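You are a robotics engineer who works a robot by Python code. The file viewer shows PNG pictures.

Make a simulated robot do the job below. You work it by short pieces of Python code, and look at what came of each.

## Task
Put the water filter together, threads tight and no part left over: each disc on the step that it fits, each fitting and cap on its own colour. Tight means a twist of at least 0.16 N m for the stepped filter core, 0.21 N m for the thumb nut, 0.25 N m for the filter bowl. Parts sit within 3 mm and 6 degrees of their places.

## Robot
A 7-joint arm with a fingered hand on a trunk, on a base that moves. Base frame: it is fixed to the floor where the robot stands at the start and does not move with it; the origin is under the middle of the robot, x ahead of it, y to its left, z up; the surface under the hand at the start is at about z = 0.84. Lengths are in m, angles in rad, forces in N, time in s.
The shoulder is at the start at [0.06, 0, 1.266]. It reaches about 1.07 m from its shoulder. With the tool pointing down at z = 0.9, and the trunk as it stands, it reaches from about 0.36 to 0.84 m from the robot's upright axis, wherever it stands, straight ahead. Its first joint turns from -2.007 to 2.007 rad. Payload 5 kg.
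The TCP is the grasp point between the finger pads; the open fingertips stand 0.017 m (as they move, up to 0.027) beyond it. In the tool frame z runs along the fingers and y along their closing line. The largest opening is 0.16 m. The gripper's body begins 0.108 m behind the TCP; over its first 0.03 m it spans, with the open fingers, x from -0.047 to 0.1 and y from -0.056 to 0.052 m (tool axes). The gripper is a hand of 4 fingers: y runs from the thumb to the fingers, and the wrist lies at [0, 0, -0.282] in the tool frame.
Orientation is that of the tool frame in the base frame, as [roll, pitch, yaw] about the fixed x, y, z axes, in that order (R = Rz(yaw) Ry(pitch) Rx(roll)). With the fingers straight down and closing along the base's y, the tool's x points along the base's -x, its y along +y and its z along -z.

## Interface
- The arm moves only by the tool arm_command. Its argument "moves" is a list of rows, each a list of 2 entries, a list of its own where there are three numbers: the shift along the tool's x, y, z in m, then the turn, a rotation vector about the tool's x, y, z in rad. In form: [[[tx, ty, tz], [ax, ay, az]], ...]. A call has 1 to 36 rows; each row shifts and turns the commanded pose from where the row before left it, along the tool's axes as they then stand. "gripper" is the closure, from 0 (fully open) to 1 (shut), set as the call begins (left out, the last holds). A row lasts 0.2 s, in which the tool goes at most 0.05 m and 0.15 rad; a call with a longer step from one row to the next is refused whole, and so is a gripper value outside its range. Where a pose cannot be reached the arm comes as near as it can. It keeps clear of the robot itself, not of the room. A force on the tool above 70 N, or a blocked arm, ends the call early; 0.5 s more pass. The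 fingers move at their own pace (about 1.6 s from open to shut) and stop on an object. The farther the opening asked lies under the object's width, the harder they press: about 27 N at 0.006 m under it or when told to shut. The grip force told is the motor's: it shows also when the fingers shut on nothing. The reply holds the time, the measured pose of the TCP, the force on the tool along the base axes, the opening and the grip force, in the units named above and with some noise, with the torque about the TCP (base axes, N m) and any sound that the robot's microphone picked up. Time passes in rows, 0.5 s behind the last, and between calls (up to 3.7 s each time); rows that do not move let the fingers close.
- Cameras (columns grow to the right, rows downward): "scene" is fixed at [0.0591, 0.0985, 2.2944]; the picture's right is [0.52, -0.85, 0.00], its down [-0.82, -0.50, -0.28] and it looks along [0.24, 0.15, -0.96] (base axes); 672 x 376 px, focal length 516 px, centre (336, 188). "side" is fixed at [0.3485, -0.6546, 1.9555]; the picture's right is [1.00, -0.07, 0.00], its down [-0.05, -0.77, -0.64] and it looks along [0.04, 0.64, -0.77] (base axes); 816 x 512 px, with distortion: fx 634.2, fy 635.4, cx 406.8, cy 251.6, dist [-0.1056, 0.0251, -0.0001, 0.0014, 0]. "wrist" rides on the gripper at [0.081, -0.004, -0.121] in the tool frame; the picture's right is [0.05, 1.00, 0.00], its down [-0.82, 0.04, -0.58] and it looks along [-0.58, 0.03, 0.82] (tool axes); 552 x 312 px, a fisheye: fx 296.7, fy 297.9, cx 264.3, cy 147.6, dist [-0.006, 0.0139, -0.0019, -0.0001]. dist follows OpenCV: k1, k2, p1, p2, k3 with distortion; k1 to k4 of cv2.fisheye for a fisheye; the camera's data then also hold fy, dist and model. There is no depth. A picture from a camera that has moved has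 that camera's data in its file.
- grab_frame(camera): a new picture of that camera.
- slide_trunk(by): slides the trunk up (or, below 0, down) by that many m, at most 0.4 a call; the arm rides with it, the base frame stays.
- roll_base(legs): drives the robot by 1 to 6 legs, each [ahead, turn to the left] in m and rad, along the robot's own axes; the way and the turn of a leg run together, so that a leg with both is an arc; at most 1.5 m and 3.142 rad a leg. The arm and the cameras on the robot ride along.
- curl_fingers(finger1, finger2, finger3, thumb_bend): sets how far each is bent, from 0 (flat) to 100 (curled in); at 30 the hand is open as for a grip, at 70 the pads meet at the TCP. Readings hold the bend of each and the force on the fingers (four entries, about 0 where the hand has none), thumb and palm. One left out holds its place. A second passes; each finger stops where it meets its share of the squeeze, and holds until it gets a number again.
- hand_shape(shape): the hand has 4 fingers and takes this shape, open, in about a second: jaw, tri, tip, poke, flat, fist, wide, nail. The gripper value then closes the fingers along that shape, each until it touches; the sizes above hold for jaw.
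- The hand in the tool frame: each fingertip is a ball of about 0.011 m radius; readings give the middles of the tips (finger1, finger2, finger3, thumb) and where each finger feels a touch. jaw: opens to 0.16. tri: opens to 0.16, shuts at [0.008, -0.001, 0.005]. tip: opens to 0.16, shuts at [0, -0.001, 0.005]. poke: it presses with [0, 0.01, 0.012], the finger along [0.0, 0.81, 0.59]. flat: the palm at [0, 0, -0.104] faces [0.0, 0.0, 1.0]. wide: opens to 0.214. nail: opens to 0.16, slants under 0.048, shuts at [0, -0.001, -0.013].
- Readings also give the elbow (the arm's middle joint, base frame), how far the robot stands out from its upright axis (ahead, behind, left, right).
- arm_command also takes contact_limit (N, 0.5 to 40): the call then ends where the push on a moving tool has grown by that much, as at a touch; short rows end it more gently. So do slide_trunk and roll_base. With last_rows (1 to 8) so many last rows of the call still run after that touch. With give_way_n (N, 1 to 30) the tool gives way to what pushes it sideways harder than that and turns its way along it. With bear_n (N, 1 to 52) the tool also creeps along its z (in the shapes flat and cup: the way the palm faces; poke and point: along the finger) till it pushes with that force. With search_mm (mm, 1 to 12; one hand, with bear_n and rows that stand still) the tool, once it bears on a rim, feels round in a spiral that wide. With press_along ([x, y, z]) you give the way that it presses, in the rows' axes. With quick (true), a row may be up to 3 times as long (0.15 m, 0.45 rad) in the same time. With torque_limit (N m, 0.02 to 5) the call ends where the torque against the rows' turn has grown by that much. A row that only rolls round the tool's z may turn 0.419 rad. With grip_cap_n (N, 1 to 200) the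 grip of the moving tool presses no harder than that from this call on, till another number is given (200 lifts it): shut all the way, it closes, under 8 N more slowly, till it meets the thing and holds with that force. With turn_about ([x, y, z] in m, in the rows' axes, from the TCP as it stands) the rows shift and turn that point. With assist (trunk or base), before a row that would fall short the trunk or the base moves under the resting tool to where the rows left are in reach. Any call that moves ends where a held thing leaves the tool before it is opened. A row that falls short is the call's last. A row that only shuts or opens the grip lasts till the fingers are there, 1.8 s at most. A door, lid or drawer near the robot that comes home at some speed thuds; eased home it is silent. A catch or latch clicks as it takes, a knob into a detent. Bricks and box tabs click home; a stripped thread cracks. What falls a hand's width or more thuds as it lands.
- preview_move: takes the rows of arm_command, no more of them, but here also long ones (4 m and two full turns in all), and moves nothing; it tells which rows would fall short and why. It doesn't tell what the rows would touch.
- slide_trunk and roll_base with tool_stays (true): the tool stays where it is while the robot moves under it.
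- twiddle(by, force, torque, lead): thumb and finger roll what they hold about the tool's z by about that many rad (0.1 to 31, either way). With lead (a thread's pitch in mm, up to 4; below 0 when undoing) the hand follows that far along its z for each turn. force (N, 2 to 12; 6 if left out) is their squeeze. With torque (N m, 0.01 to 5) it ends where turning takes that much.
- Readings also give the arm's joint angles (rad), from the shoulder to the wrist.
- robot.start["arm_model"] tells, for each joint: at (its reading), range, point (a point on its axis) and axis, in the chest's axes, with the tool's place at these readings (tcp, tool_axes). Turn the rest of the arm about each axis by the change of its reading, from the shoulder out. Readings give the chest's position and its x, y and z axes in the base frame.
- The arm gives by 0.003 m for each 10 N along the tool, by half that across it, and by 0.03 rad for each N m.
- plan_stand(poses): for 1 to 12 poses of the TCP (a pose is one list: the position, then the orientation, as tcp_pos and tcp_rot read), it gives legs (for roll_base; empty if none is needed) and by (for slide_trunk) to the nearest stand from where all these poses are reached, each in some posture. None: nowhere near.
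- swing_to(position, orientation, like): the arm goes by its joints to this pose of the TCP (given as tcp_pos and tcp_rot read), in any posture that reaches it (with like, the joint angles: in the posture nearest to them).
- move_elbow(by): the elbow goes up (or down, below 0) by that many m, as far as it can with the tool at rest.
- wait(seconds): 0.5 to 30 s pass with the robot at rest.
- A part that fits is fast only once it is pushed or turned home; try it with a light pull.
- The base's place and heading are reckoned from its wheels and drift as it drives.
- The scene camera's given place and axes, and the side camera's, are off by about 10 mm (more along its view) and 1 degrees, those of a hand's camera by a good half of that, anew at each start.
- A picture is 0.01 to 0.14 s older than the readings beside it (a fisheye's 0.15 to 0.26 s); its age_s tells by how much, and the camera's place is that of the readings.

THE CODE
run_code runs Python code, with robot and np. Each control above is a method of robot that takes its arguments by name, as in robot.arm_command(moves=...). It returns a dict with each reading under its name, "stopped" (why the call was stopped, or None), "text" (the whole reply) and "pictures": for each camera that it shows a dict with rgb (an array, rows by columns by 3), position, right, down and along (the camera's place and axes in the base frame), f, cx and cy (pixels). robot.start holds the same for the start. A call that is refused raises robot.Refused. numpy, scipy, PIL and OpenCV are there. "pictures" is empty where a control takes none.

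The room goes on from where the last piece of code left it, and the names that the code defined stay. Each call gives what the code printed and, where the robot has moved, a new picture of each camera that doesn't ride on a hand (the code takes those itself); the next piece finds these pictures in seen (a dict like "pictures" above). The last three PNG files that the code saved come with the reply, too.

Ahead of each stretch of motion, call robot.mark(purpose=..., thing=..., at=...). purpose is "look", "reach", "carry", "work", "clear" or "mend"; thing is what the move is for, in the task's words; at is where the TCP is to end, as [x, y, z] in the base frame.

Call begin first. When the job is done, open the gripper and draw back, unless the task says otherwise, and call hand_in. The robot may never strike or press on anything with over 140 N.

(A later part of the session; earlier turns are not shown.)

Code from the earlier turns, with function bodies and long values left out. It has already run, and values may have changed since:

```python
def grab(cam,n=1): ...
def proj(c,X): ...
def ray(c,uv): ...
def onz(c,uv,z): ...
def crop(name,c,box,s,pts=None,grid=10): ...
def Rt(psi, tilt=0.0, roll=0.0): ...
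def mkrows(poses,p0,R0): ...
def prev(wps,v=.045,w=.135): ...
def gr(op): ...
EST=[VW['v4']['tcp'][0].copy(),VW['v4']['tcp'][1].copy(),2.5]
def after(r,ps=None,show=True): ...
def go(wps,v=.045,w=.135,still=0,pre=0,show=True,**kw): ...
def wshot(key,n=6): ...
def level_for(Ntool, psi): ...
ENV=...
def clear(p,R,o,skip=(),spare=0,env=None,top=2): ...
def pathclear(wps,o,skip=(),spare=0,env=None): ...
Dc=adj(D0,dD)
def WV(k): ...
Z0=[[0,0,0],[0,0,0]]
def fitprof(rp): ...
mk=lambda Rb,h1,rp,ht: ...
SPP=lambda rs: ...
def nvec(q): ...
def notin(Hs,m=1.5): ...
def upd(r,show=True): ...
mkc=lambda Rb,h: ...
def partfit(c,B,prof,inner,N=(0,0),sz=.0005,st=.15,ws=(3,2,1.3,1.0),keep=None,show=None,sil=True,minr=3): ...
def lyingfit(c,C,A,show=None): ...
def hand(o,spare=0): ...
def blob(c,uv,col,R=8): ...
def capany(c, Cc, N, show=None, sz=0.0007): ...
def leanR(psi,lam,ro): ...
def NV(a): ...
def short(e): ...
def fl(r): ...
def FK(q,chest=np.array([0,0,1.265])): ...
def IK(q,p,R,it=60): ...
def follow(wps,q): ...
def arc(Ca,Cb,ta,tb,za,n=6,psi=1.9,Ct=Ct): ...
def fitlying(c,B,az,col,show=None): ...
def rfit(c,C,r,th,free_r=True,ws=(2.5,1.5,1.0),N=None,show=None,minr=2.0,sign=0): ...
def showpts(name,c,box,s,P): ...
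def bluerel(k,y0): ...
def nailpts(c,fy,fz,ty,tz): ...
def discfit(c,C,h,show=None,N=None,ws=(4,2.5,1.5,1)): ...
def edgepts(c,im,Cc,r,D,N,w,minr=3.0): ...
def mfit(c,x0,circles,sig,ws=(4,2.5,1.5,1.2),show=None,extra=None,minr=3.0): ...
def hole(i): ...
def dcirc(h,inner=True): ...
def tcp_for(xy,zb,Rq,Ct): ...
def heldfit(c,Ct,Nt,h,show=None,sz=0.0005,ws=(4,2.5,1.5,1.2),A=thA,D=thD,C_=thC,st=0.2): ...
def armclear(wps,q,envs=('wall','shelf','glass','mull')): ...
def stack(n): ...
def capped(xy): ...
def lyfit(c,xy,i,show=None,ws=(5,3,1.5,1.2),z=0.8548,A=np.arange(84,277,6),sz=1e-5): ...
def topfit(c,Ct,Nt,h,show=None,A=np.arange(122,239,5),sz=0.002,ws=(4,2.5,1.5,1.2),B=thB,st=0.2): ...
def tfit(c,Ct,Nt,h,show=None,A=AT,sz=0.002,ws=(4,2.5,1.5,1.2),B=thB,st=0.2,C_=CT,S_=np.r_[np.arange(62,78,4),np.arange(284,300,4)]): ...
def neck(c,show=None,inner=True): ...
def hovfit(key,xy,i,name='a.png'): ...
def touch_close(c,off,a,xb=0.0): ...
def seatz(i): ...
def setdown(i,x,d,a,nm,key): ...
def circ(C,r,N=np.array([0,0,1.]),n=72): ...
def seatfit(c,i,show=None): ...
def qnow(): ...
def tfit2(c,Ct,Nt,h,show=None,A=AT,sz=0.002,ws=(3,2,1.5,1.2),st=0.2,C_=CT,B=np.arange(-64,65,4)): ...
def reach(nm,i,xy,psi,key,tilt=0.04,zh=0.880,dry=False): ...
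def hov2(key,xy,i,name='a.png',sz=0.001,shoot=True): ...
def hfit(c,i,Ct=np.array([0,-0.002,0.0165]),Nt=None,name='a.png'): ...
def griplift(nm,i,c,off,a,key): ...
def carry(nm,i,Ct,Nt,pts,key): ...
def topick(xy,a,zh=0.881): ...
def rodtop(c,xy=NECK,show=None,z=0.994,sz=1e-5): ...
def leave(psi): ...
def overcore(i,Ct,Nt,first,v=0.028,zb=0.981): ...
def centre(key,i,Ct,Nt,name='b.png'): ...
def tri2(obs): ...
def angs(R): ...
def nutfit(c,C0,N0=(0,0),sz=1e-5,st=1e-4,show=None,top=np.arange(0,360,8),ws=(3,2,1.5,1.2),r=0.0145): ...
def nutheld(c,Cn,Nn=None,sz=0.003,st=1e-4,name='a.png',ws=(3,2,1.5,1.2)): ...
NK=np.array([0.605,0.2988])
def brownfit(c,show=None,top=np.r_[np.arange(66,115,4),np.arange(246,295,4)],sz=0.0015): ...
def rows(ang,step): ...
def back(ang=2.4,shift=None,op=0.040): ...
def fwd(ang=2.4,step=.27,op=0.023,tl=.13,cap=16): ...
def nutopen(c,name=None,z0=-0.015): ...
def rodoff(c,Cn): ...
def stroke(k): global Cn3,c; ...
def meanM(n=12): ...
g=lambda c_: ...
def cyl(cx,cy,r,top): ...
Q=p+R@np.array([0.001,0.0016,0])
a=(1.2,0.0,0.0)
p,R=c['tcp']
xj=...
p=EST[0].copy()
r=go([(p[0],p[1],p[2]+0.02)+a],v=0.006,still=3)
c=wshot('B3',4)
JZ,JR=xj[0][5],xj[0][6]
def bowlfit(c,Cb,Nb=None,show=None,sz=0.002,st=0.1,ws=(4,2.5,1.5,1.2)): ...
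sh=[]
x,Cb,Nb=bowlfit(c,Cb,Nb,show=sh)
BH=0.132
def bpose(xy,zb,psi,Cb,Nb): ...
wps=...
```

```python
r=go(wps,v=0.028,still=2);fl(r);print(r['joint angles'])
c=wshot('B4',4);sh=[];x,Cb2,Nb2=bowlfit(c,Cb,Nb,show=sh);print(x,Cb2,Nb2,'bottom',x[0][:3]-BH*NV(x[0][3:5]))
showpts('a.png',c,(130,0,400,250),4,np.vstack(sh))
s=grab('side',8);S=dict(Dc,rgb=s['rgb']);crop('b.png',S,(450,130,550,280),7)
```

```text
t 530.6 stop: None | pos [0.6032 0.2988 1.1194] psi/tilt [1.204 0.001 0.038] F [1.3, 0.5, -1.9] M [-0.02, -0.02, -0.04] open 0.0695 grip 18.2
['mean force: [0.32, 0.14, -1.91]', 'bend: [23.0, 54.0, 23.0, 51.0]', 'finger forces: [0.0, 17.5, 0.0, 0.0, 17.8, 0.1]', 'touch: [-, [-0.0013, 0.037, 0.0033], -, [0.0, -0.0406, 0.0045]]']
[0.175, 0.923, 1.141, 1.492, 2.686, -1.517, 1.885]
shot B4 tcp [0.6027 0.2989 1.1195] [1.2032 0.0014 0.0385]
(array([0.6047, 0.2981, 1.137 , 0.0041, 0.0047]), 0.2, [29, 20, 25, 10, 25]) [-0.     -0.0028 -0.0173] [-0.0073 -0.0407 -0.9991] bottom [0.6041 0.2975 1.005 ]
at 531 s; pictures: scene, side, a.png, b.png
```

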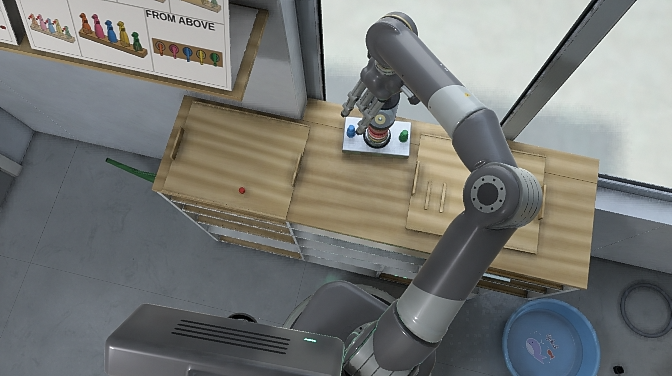

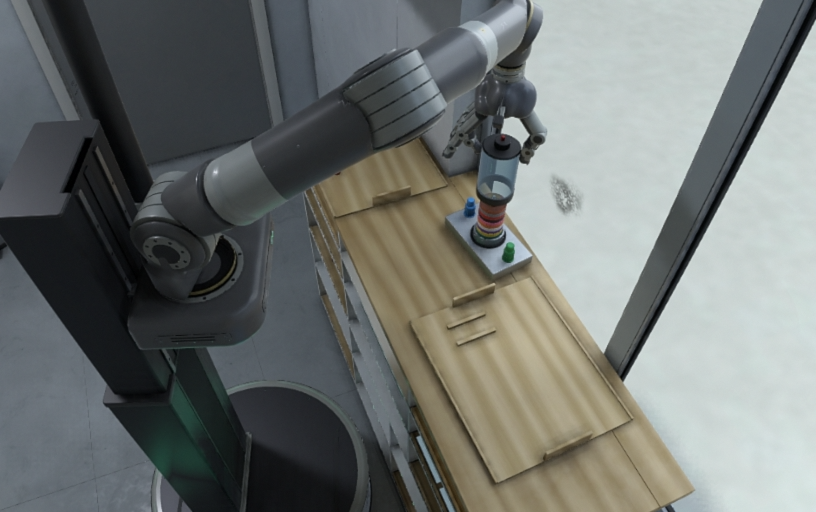

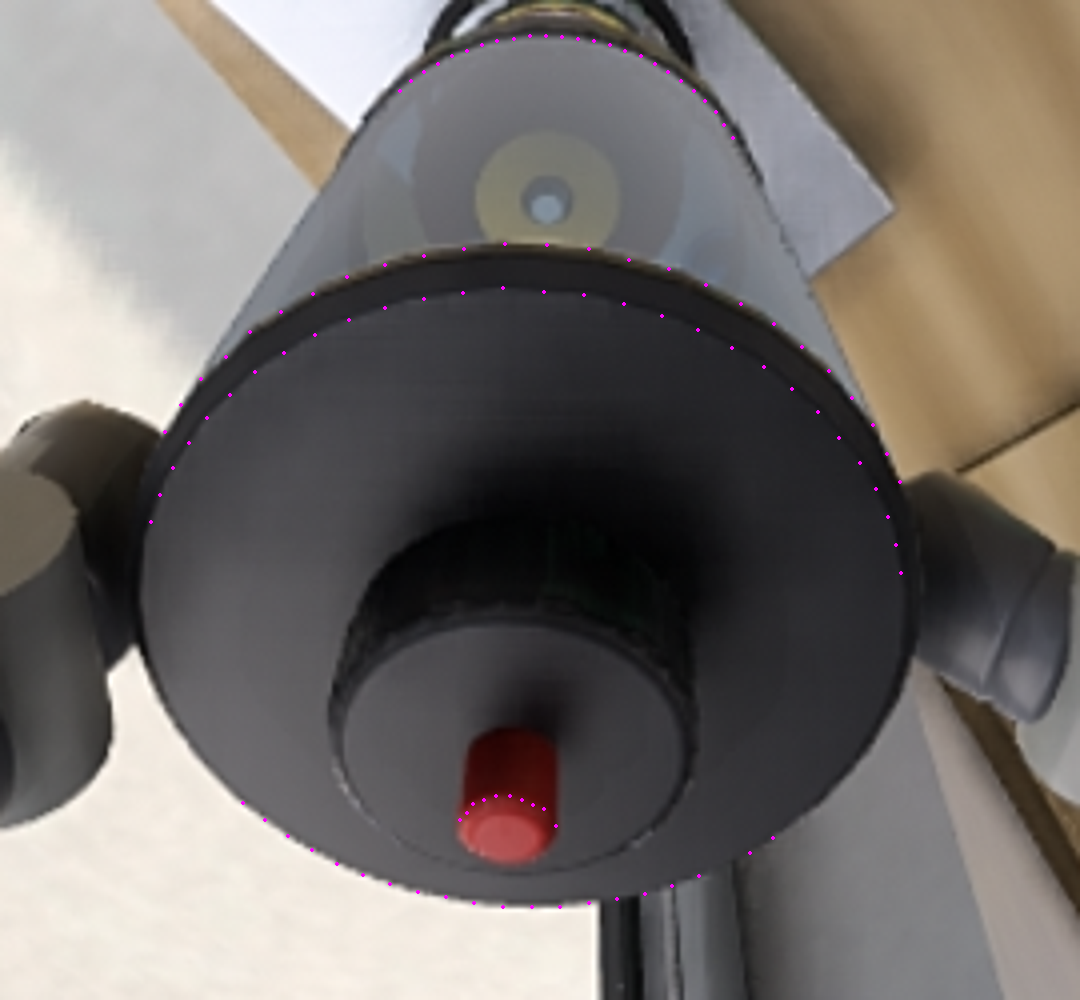

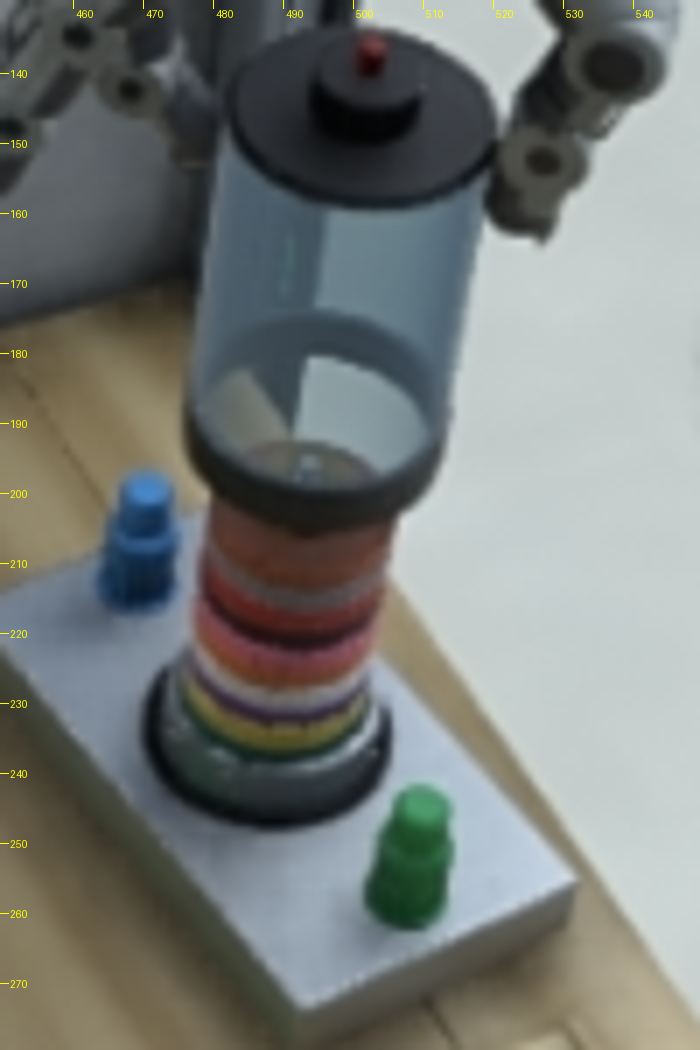

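```python
xn=mfit(c,[0.605,0.2988,0.9895,0,0],lambda x:[(0,0.0149,np.arange(-110,111,8))],[.01,.01,1e-5,1e-4,1e-4],ws=(4,2,1.2),minr=1.5);print(xn)
B=x[0][:3]-BH*NV(x[0][3:5]);d=xn[0][:2]-B[:2];print('delta',d,np.ravel(onz(c,np.array([130+547/4-.5,208/4-.5]),0.996)))
if np.linalg.norm(d)<0.004:
    Cb,Nb=Cb2,Nb2;tx=xn[0][:2]
    r=go([bpose(tx,0.992,1.2,Cb,Nb),bpose(tx,0.95,1.2,Cb,Nb),bpose(tx,0.900,1.2,Cb,Nb)],v=0.014,still=2);fl(r)
    c=wshot('B5',4);sh=[];x,Cb2,Nb2=bowlfit(c,Cb,Nb,show=sh);print(x,Cb2,Nb2,'bottom',x[0][:3]-BH*NV(x[0][3:5]))
    crop('a.png',c,(190,0,340,90),7)
    s=grab('side',8);S=dict(Dc,rgb=s['rgb']);crop('b.png',S,(455,170,535,265),11)
```

```text
(array([ 0.6052,  0.2992,  0.9895, -0.    ,  0.    ]), 0.23, [28])
delta [0.0011 0.0016] [0.605  0.2983 0.996 ]
t 532.9 stop: None | pos [0.604  0.2998 1.0163] psi/tilt [1.205 0.007 0.044] F [0.2, 0.1, -2.3] M [-0.02, -0.01, -0.02] open 0.0695 grip 17.8
['mean force: [-0.3, -0.3, -1.42]', 'bend: [23.0, 54.0, 23.0, 51.0]', 'finger forces: [0.2, 17.6, 0.0, 0.1, 17.7, 0.0]', 'touch: [-, [-0.0004, 0.0364, 0.0031], -, [0.0001, -0.0406, 0.0042]]']
shot B5 tcp [0.6039 0.3001 1.0153] [1.204  0.0083 0.0438]
(array([ 0.6058,  0.2993,  1.0328, -0.0041, -0.0003]), 0.2, [29, 20, 25, 9, 29]) [-0.     -0.0028 -0.0173] [-0.0067 -0.0401 -0.9992] bottom [0.6063 0.2993 0.9008]
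at 533 s; pictures: scene, side, a.png, b.png
```

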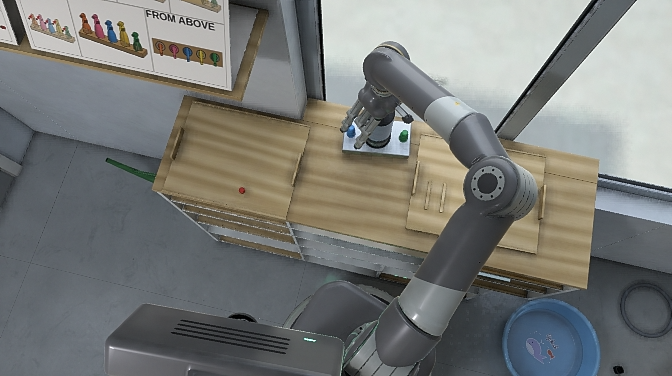

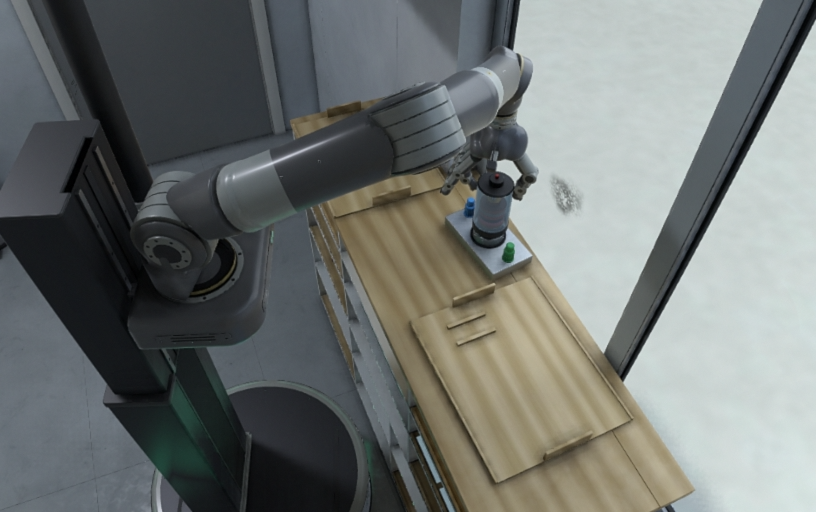

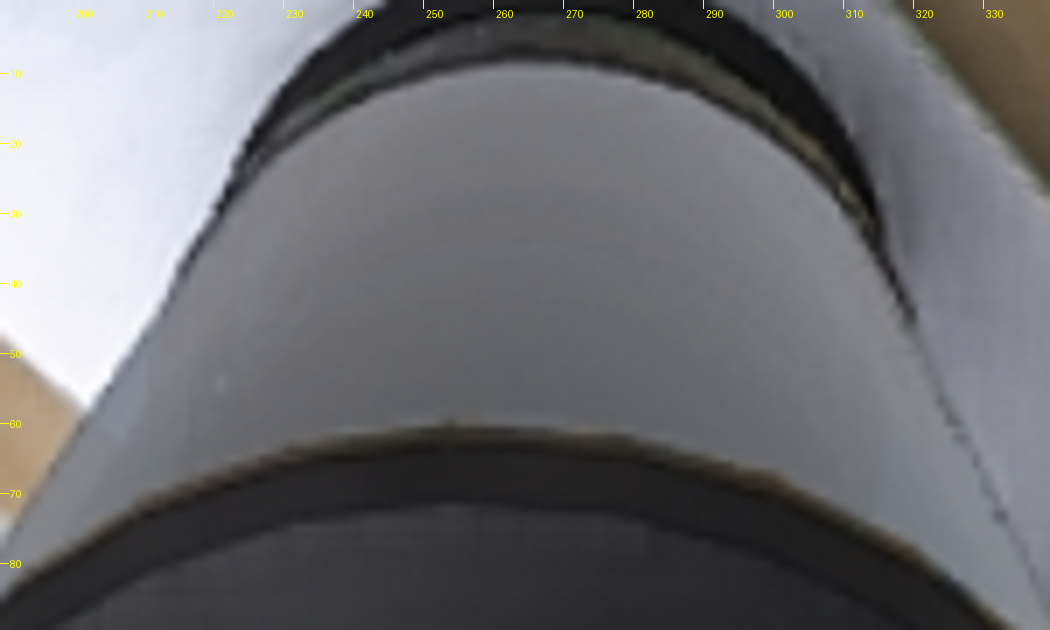

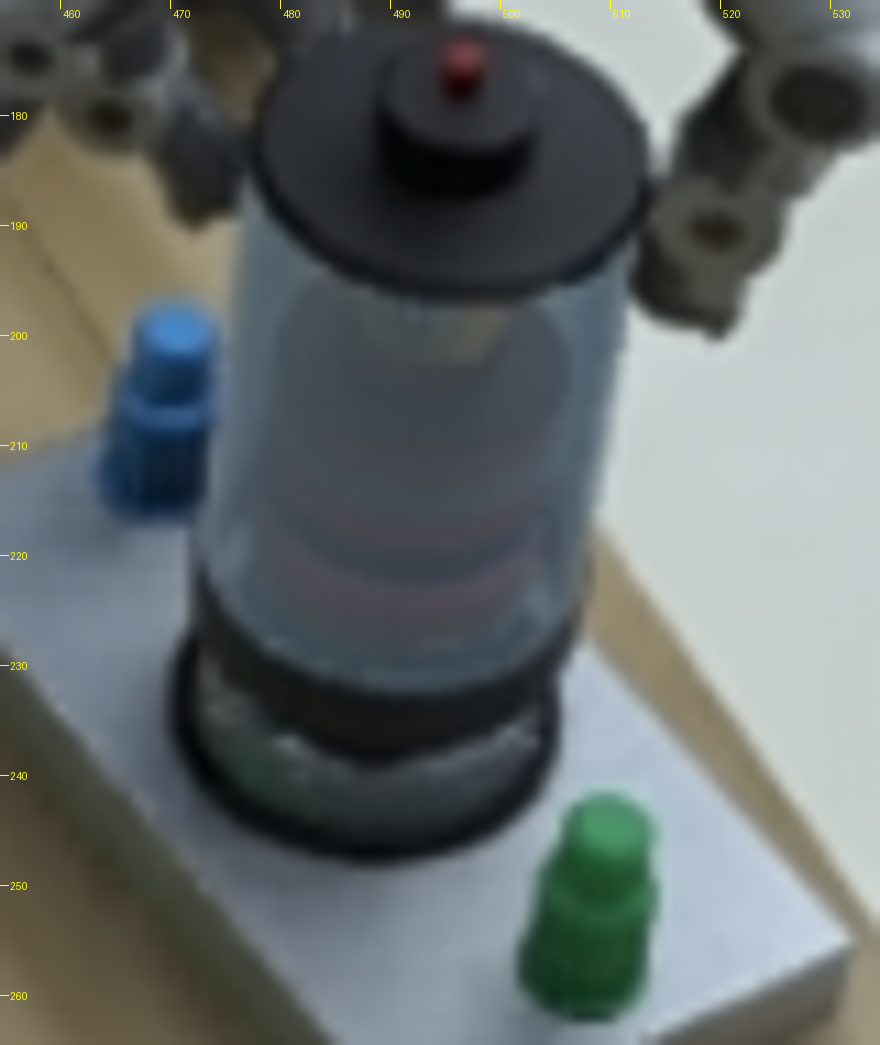

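```python
Ro=[]
for k in ('p10','w5','w4'):
    c_=WV(k);xn_=neck(c_,None,inner=False)[0];th=np.r_[np.arange(-80,-34,4),np.arange(36,81,4)]
    xo=mfit(c_,[xn_[0],xn_[1],0.8705,0,0,0.0415],lambda x:[(0,x[5],th)],[.01,.01,1e-5,1e-4,1e-4,.003],ws=(3,2,1.2));print(k,xo,xo[0][:2]-xn_[:2]);Ro.append(xo[0][5])
    xo=mfit(c_,[xn_[0],xn_[1],0.8705,0,0,0.0415],lambda x:[(0,x[5],th)],[1e-5,1e-5,1e-5,1e-4,1e-4,.003],ws=(3,2,1.2));print('   fixed',xo[0][5]);Ro[-1]=xo[0][5]
RR=float(np.mean(Ro));sh=[]
xo=mfit(c,[0.605,0.299,0.8705,0,0],lambda x:[(0,RR,np.r_[np.arange(-66,-29,3),np.arange(30,67,3)])],[.01,.01,1e-5,1e-4,1e-4],ws=(3,2,1.2),show=sh);B=x[0][:3]-BH*NV(x[0][3:5]);print(xo,'delta',xo[0][:2]-B[:2])
x_=bowlfit(c,Cb,Nb,show=sh)
showpts('a.png',c,(190,0,340,90),7,np.vstack(sh))
```

```text
p10 (array([ 0.6049,  0.3002,  0.8705,  0.    , -0.    ,  0.0421]), 0.17, [24]) [0.0002 0.0009]
   fixed 0.04158269795598392
w5 (array([ 0.6049,  0.3008,  0.8705, -0.    , -0.    ,  0.0423]), 0.11, [24]) [0.0002 0.0011]
   fixed 0.0417090743002257
w4 (array([ 0.6048,  0.2999,  0.8705,  0.    , -0.    ,  0.0418]), 0.12, [24]) [0.0001 0.0006]
   fixed 0.04147379498340736
(array([ 0.6057,  0.2985,  0.8705,  0.    , -0.    ]), 0.06, [24]) delta [-0.0006 -0.0009]
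at 533 s; pictures: a.png
```

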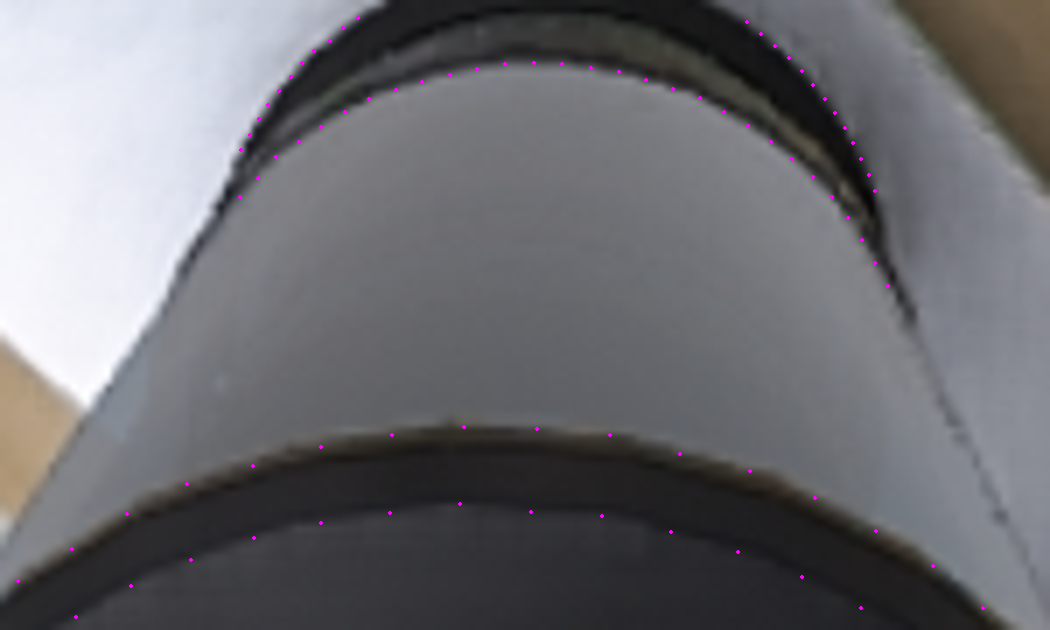

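```python
p=EST[0].copy();a=(1.2,0.007,0.041);Q=p+np.array([-0.0004,-0.0006,0])
r=go([(Q[0],Q[1],Q[2]-0.005)+a,(Q[0],Q[1],Q[2]-0.029)+a],v=0.003,contact_limit=4);fl(r)
c=wshot('B6',4);sh=[];x,Cb2,Nb2=bowlfit(c,Cb,Nb,show=sh);print(x,Cb2,Nb2,'bottom',x[0][:3]-BH*NV(x[0][3:5]))
crop('a.png',c,(190,0,340,90),7)
s=grab('side',8);S=dict(Dc,rgb=s['rgb']);crop('b.png',S,(455,170,535,265),11)
```

```text
t 534.9 stop: stopped in row 7: the force on the tool changed by as much as was asked; the commanded pose now lies on the row's line, as far along as the tool got | pos [0.6026 0.2989 0.9999] psi/tilt [1.196 0.002 0.037] F [-0.4, -1.5, -1.3] M [-0.01, 0.03, -0.01] open 0.0695 grip 18.0
['bend: [23.0, 54.0, 23.0, 51.0]', 'finger forces: [0.1, 18.2, 0.0, 0.1, 18.0, 0.0]', 'touch: [-, [-0.0013, 0.038, 0.0026], -, [0.0, -0.0405, 0.0025]]']
shot B6 tcp [0.6025 0.2991 1.0003] [1.1953 0.0026 0.0372]
(array([ 0.6043,  0.2983,  1.0177,  0.0018, -0.0001]), 0.2, [28, 20, 25, 10, 29]) [ 0.0001 -0.0026 -0.0173] [-0.0031 -0.0389 -0.9992] bottom [0.604  0.2983 0.8857]
at 535 s; pictures: scene, side, a.png, b.png
```

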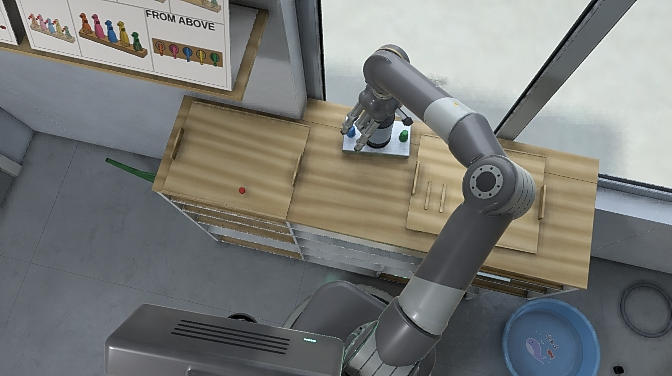

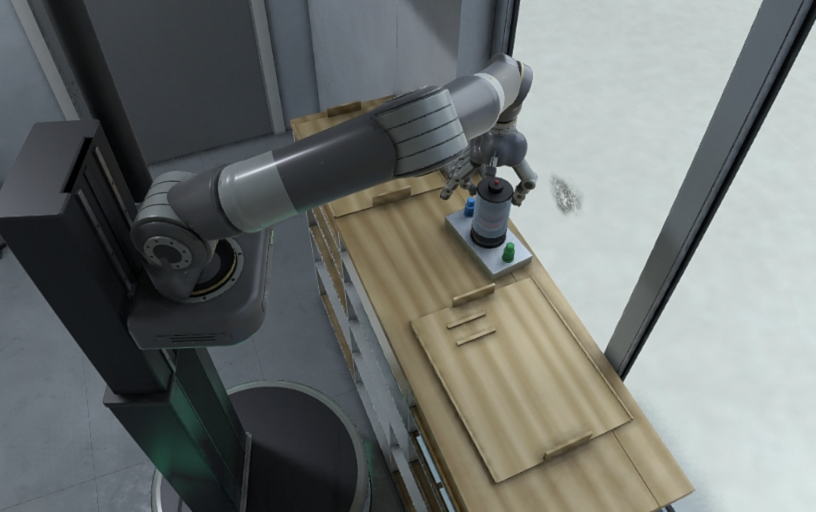

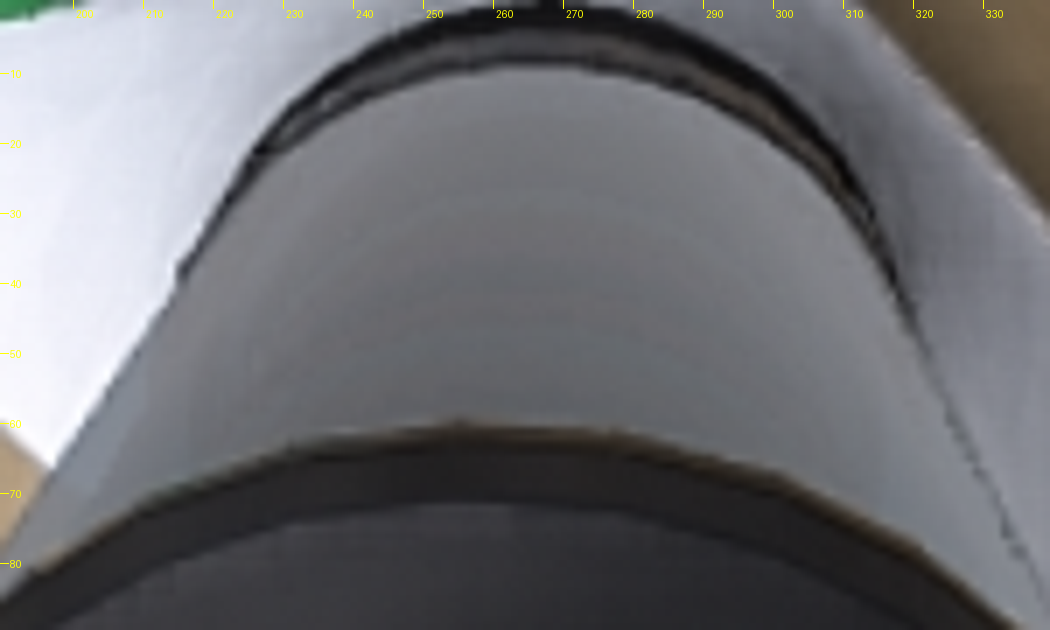

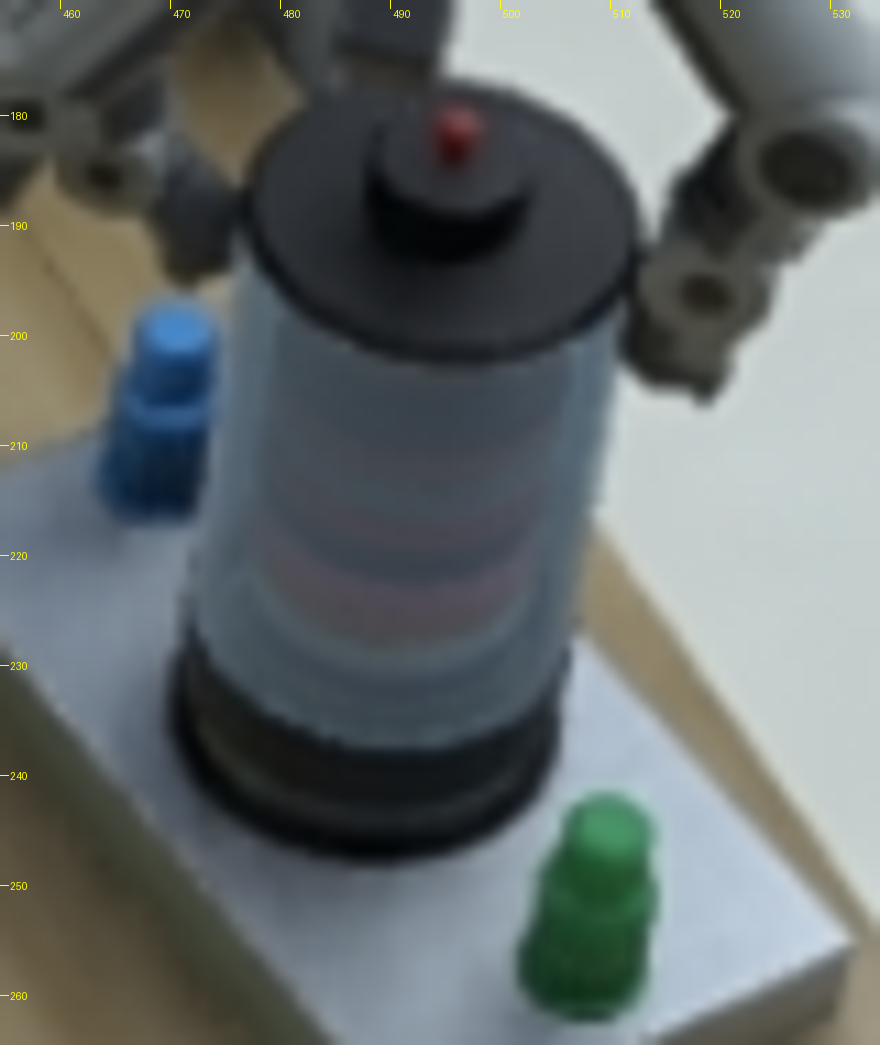

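```python
p=EST[0].copy();a=(1.2,0.003,0.039);Q=p+np.array([0.0005,0.0,0])
r=go([(Q[0],Q[1],Q[2]-0.014)+a],v=0.002,contact_limit=4);fl(r)
c=wshot('B7',4);sh=[];x,Cb2,Nb2=bowlfit(c,Cb,Nb,show=sh);print(x,Cb2,Nb2,'bottom',x[0][:3]-BH*NV(x[0][3:5]))
s=grab('side',8);S=dict(Dc,rgb=s['rgb']);crop('b.png',S,(455,170,535,265),11)
```

```text
t 535.9 stop: stopped in row 2: the force on the tool changed by as much as was asked; the commanded pose now lies on the row's line, as far along as the tool got | pos [0.6026 0.2989 0.9998] psi/tilt [1.195 0.004 0.039] F [-1.1, -2.0, 0.5] M [0.01, -0.02, 0.02] open 0.0695 grip 17.7
['bend: [23.0, 54.0, 23.0, 51.0]', 'finger forces: [0.0, 18.3, 0.1, 0.0, 18.2, 0.0]', 'touch: [-, [-0.0007, 0.0386, 0.0027], -, [0.0002, -0.0401, 0.0033]]']
shot B7 tcp [0.6025 0.2991 1.0002] [1.1949 0.0038 0.0384]
(array([ 0.6042,  0.2983,  1.0177,  0.0003, -0.0004]), 0.18, [29, 21, 24, 8, 29]) [ 0.0001 -0.0026 -0.0175] [-0.0036 -0.0388 -0.9992] bottom [0.6042 0.2983 0.8857]
at 536 s; pictures: scene, side, b.png
```

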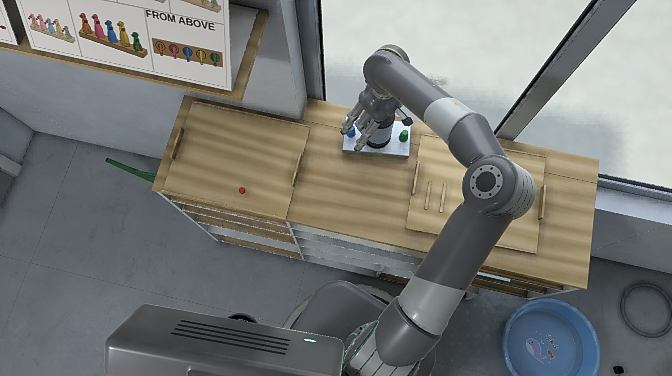

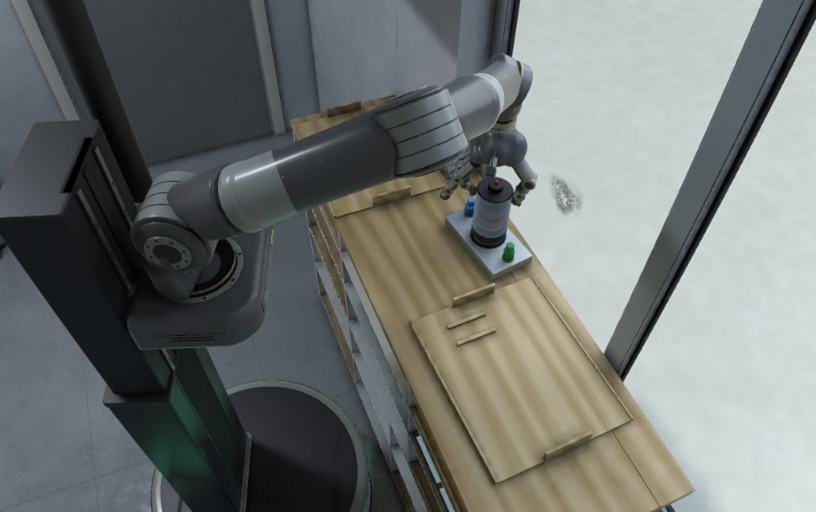

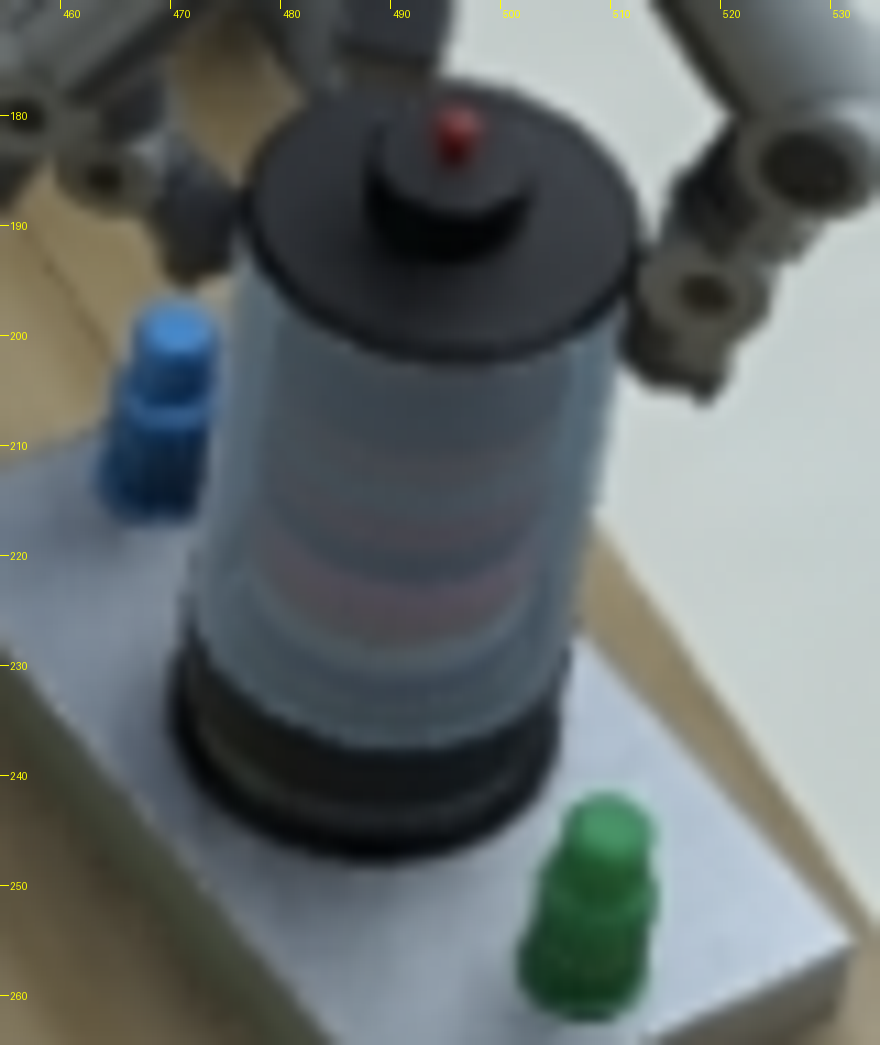

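```python
robot.mark(purpose='work',thing='filter bowl',at=[float(v) for v in EST[0]])
p,R=c['tcp'];ax=R.T@np.array([0,0,-1.]);ta=Cb2+ax*0.02
r=after(robot.arm_command(moves=[[[0,0,0],[float(v) for v in ax*0.143]]]*7,turn_about=[float(v) for v in ta],bear_n=3,torque_limit=0.2));fl(r)
c=wshot('B8',4);sh=[];x,Cb2,Nb2=bowlfit(c,Cb2,Nb2,show=sh);print(x,Cb2,Nb2,'bottom',x[0][:3]-BH*NV(x[0][3:5]))
s=grab('side',8);S=dict(Dc,rgb=s['rgb']);crop('b.png',S,(455,170,535,265),11)
```

```text
t 537.8 stop: None | pos [0.604  0.3002 1.0002] psi/tilt [0.197 0.005 0.032] F [-3.1, -1.9, -0.6] M [-0.14, -0.05, 0.07] open 0.0695 grip 17.4
['bend: [23.0, 54.0, 23.0, 51.0]', 'finger forces: [0.1, 17.7, 0.0, 0.0, 19.2, 0.1]', 'touch: [-, [-0.0014, 0.0364, 0.0036], -, [-0.0003, -0.0404, 0.0035]]']
shot B8 tcp [0.6037 0.3005 0.9996] [0.1951 0.0053 0.0314]
(array([ 0.6039,  0.2983,  1.0172,  0.0039, -0.0073]), 0.16, [27, 21, 25, 8, 29]) [ 0.0002 -0.0027 -0.0175] [-0.0078 -0.0393 -0.9992] bottom [0.6033 0.2993 0.8852]
at 538 s; pictures: scene, side, b.png
```

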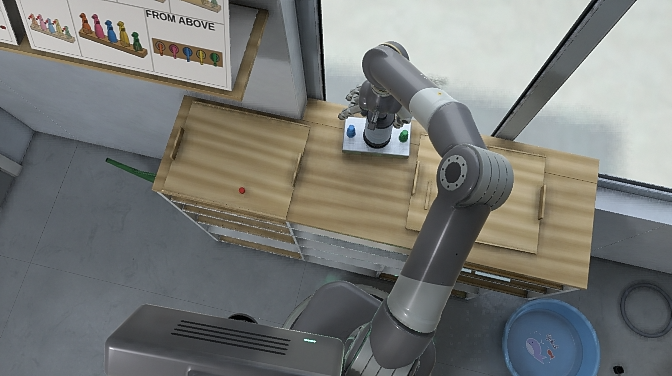

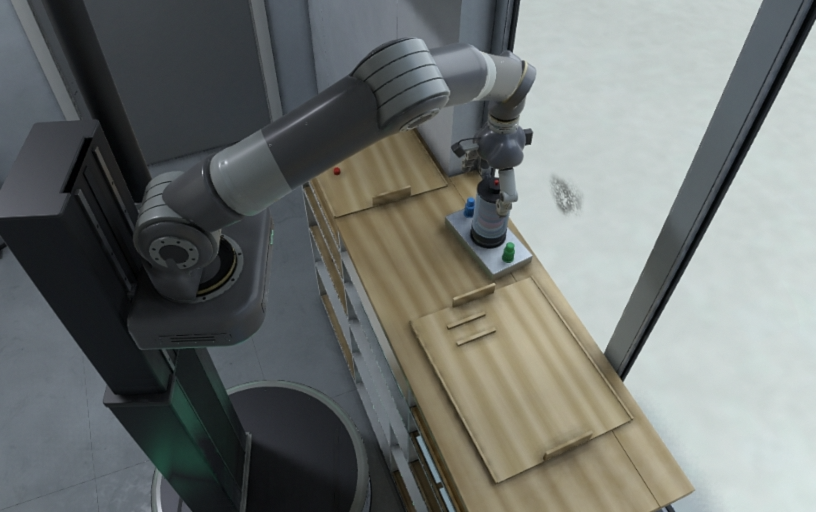

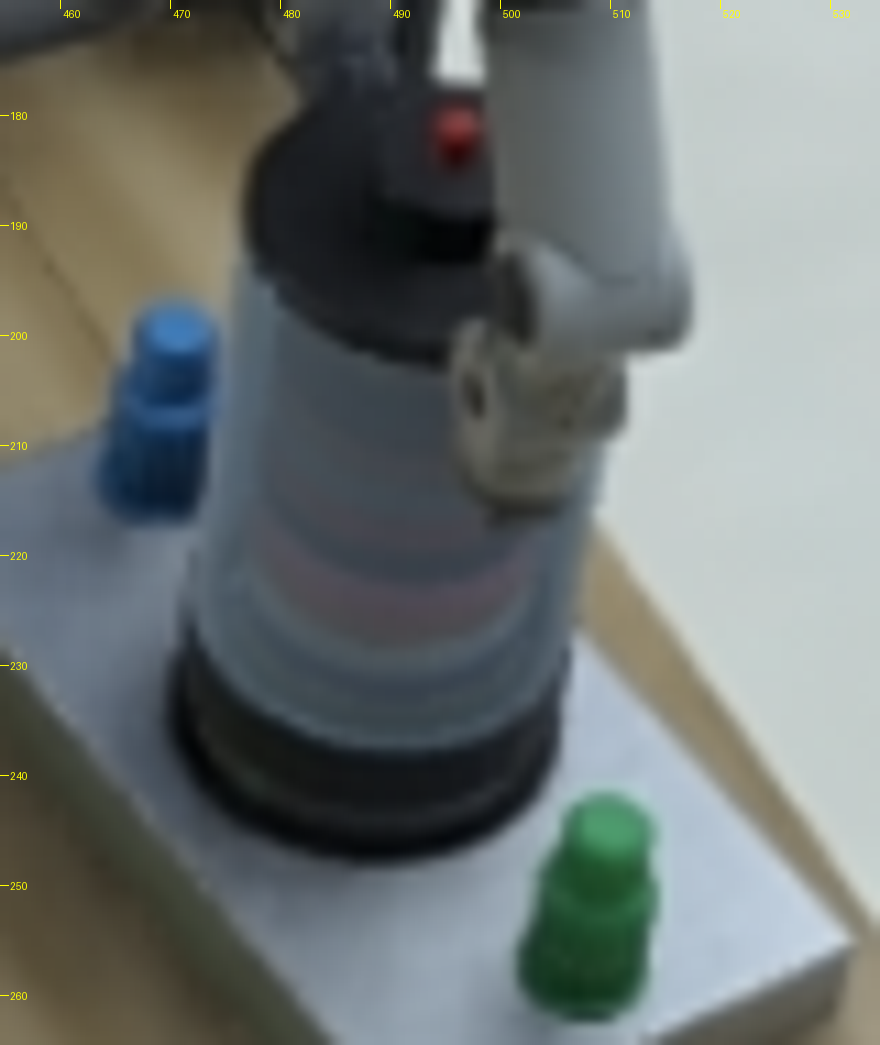

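```python
s=grab('side',8);S=dict(Dc,rgb=s['rgb']);p,R=EST[:2]
SHAPE='tip';H=hand(0.072)['th'];print(np.round(H,4)[[0,5,10,15]])
pts=[]
for q in H:
    C=p+R@q[:3];d=C-np.array(S['position']);d/=np.linalg.norm(d);pts.append(proj(S,circ(C,q[3],d,16)))
showpts('a.png',S,(455,130,545,235),9,np.vstack(pts))
print([(psi,clear(np.r_[0.6043,0.2985,1.0],Rt(psi,0,0),0.087,('stack','core','nut'),0)[0]) for psi in (2.75,2.3,2.1,1.9,1.7,1.5)])
SHAPE='nail';print([(psi,clear(np.r_[NK,0.979],Rt(psi,0,0),0.04,('stack','core','nut'),0)[0]) for psi in (2.1,1.9,1.7)])
```

```text
[[ 0.     -0.049   0.0045  0.012 ]
 [ 0.     -0.0543 -0.02    0.0165]
 [ 0.     -0.0673 -0.0492  0.0165]
 [ 0.     -0.0609 -0.0715  0.017 ]]
[(2.75, (18.6, 'cam', 'glass')), (2.3, (19.4, 'th', 'glass')), (2.1, (15.2, 'th', 'glass')), (1.9, (13.8, 'th', 'glass')), (1.7, (15.3, 'th', 'glass')), (1.5, (19.6, 'th', 'glass'))]
[(2.1, (13.0, 'th', 'glass')), (1.9, (11.5, 'th', 'glass')), (1.7, (13.1, 'th', 'glass'))]
at 538 s; pictures: a.png
```

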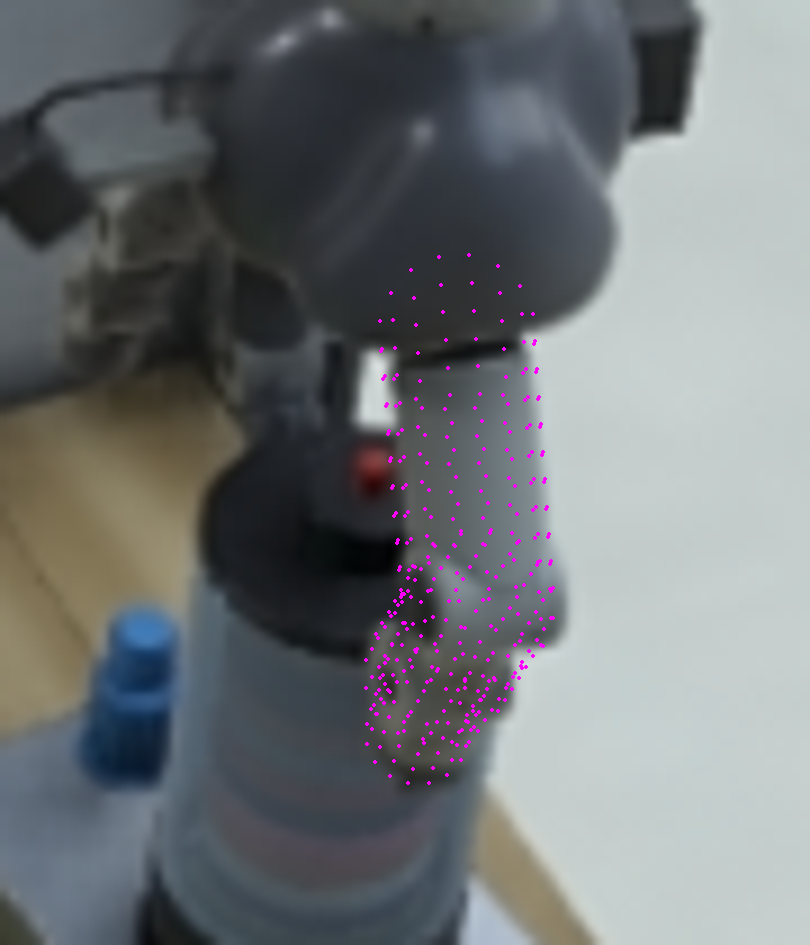

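```python
pB,RB=WV('B5')['tcp']
for q in ([0.017,-0.070,-0.055],[0.017,-0.075,-0.055],[0.013,-0.0543,-0.02]): print(q,proj(S,(pB+RB@np.array(q))[None]))
print('seen: knuckle (528.8,178.8), distal joint (519.5,190.2); knuckle outer edge about u=536')
for uv,xx in (((528.8,178.8),0.017),((519.5,190.2),0.013)):
    d=np.ravel(ray(S,np.array(uv)))[-3:];o=RB.T@(np.array(S['position'])-pB);d=RB.T@d;print(o+d*(xx-o[0])/d[0])
```

```text
[0.017, -0.07, -0.055] [[527.9981 181.221 ]]
[0.017, -0.075, -0.055] [[530.4447 181.6838]]
[0.013, -0.0543, -0.02] [[519.0763 190.8851]]
seen: knuckle (528.8,178.8), distal joint (519.5,190.2); knuckle outer edge about u=536
[ 0.017  -0.0709 -0.0619]
[ 0.013  -0.055  -0.0221]
at 538 s; pictures: none, as the robot has not moved
```

```python
TA=[0.0,-0.0018,0]
p0,R0=EST[:2];R1=Rt(0.3,0,0);Q=np.r_[0.6042,0.2985,0.997]-R1@np.array(TA)
r1=mkrows([(Q,R1)],p0,R0)
# the first row levels the hand; the rest roll about the bowl's axis
r=after(robot.arm_command(moves=[Z0]+r1+rows(-2.42,.41),turn_about=TA,gripper=gr(0.087),grip_cap_n=12));fl(r)
c=wshot('B9',4);sh=[];x,Cb2,Nb2=bowlfit(c,np.array([0,-0.0018,-0.020]),None,show=sh);print(x,Cb2,Nb2)
showpts('a.png',c,(130,0,400,250),4,np.vstack(sh))
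```

```text
t 540.7 stop: None | pos [0.6047 0.2969 0.9969] psi/tilt [ 2.726 -0.004 -0.003] F [0.2, 0.3, 0.4] M [0.02, -0.01, 0.03] open 0.0876 grip 0.0
['bend: [3.0, 48.0, 1.0, 48.0]', 'finger forces: [0.0, 0.0, 0.1, 0.1, 0.1, 0.0]']
shot B9 tcp [0.6042 0.2969 0.9975] [ 2.7255 -0.0037 -0.0011]
(array([0.6059, 0.2989, 1.019 , 0.0022, 0.0031]), 0.22, [26, 20, 25, 9, 31]) [ 0.0008 -0.0025 -0.0215] [ 0.0045 -0.0026 -1.    ]
at 541 s; pictures: scene, side, a.png
```

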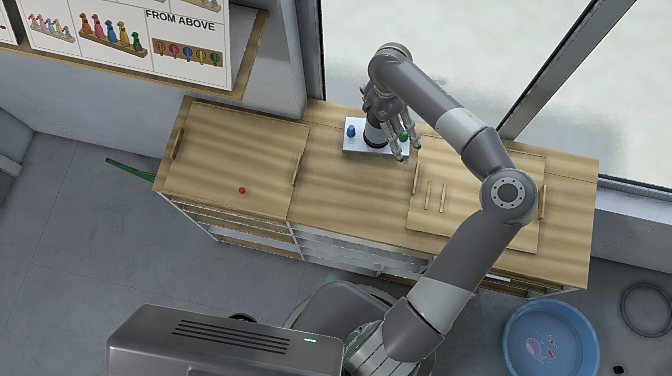

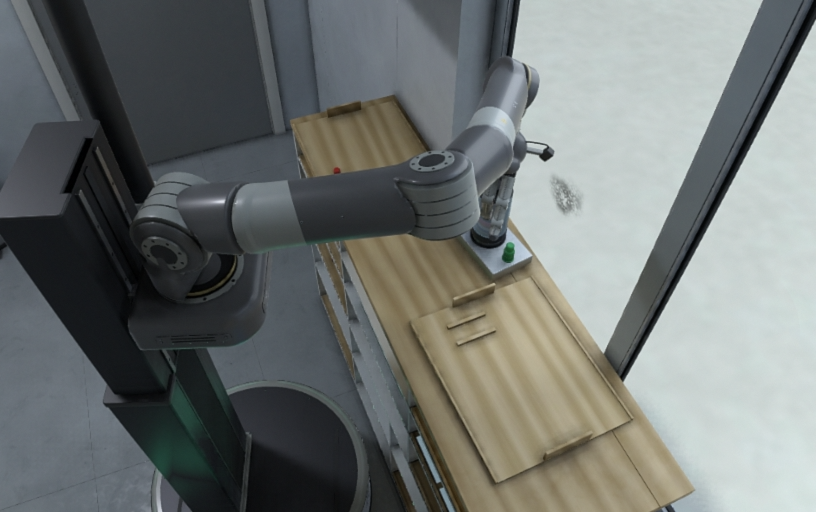

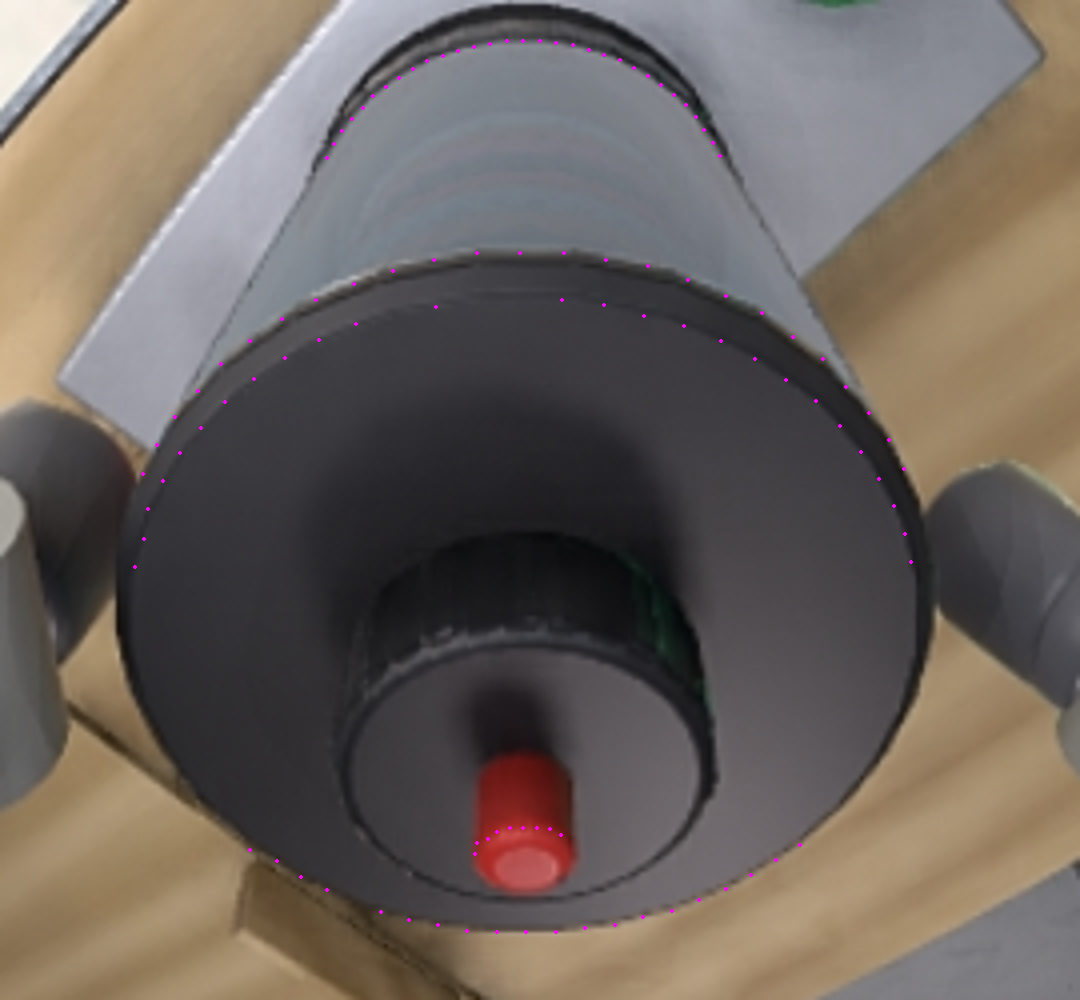

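```python
def pinz(n=6):
    s=grab('side',n);im=s['rgb'][172:196,486:505].astype(float);w=np.clip(im[...,0]-(im[...,1]+im[...,2])/2-18,0,None)
    if w.sum()<150: return None
    vv,uu=np.mgrid[172:196,486:505];u,v=(w*uu).sum()/w.sum(),(w*vv).sum()/w.sum()
    zs=np.linspace(1.0,1.06,61);P=proj(dict(Dc),np.c_[np.full(61,0.605),np.full(61,0.2988),zs]);return round(float(np.interp(-v,-P[:,1],zs)),4),round(u,2),round(w.sum())
def bfwd(ang=2.45,tl=.15,step=.27):
    r=after(robot.arm_command(moves=[Z0]+rows(ang,step),turn_about=TA,gripper=gr(0.067),grip_cap_n=10,torque_limit=tl));print(r['finger forces'],r.get('heard'),pinz());return r
def bback(ang=2.45,dz=0.001):
    return after(robot.arm_command(moves=[[[0,0,dz],[0,0,0]]]+[Z0]+rows(-ang,.41),turn_about=TA,gripper=gr(0.087),grip_cap_n=10))
r=bfwd()
```

```text
t 544.0 stop: None | pos [0.6049 0.3004 0.9956] psi/tilt [ 0.264 -0.    -0.005] F [-1.1, -4.5, -0.5] M [0.34, 0.09, 0.04] open 0.0877 grip 9.6
[0.0, 8.2, 0.0, 0.0, 10.8, 0.0] None (1.0363, np.float64(495.87), 344)
at 544 s; pictures: scene, side
```

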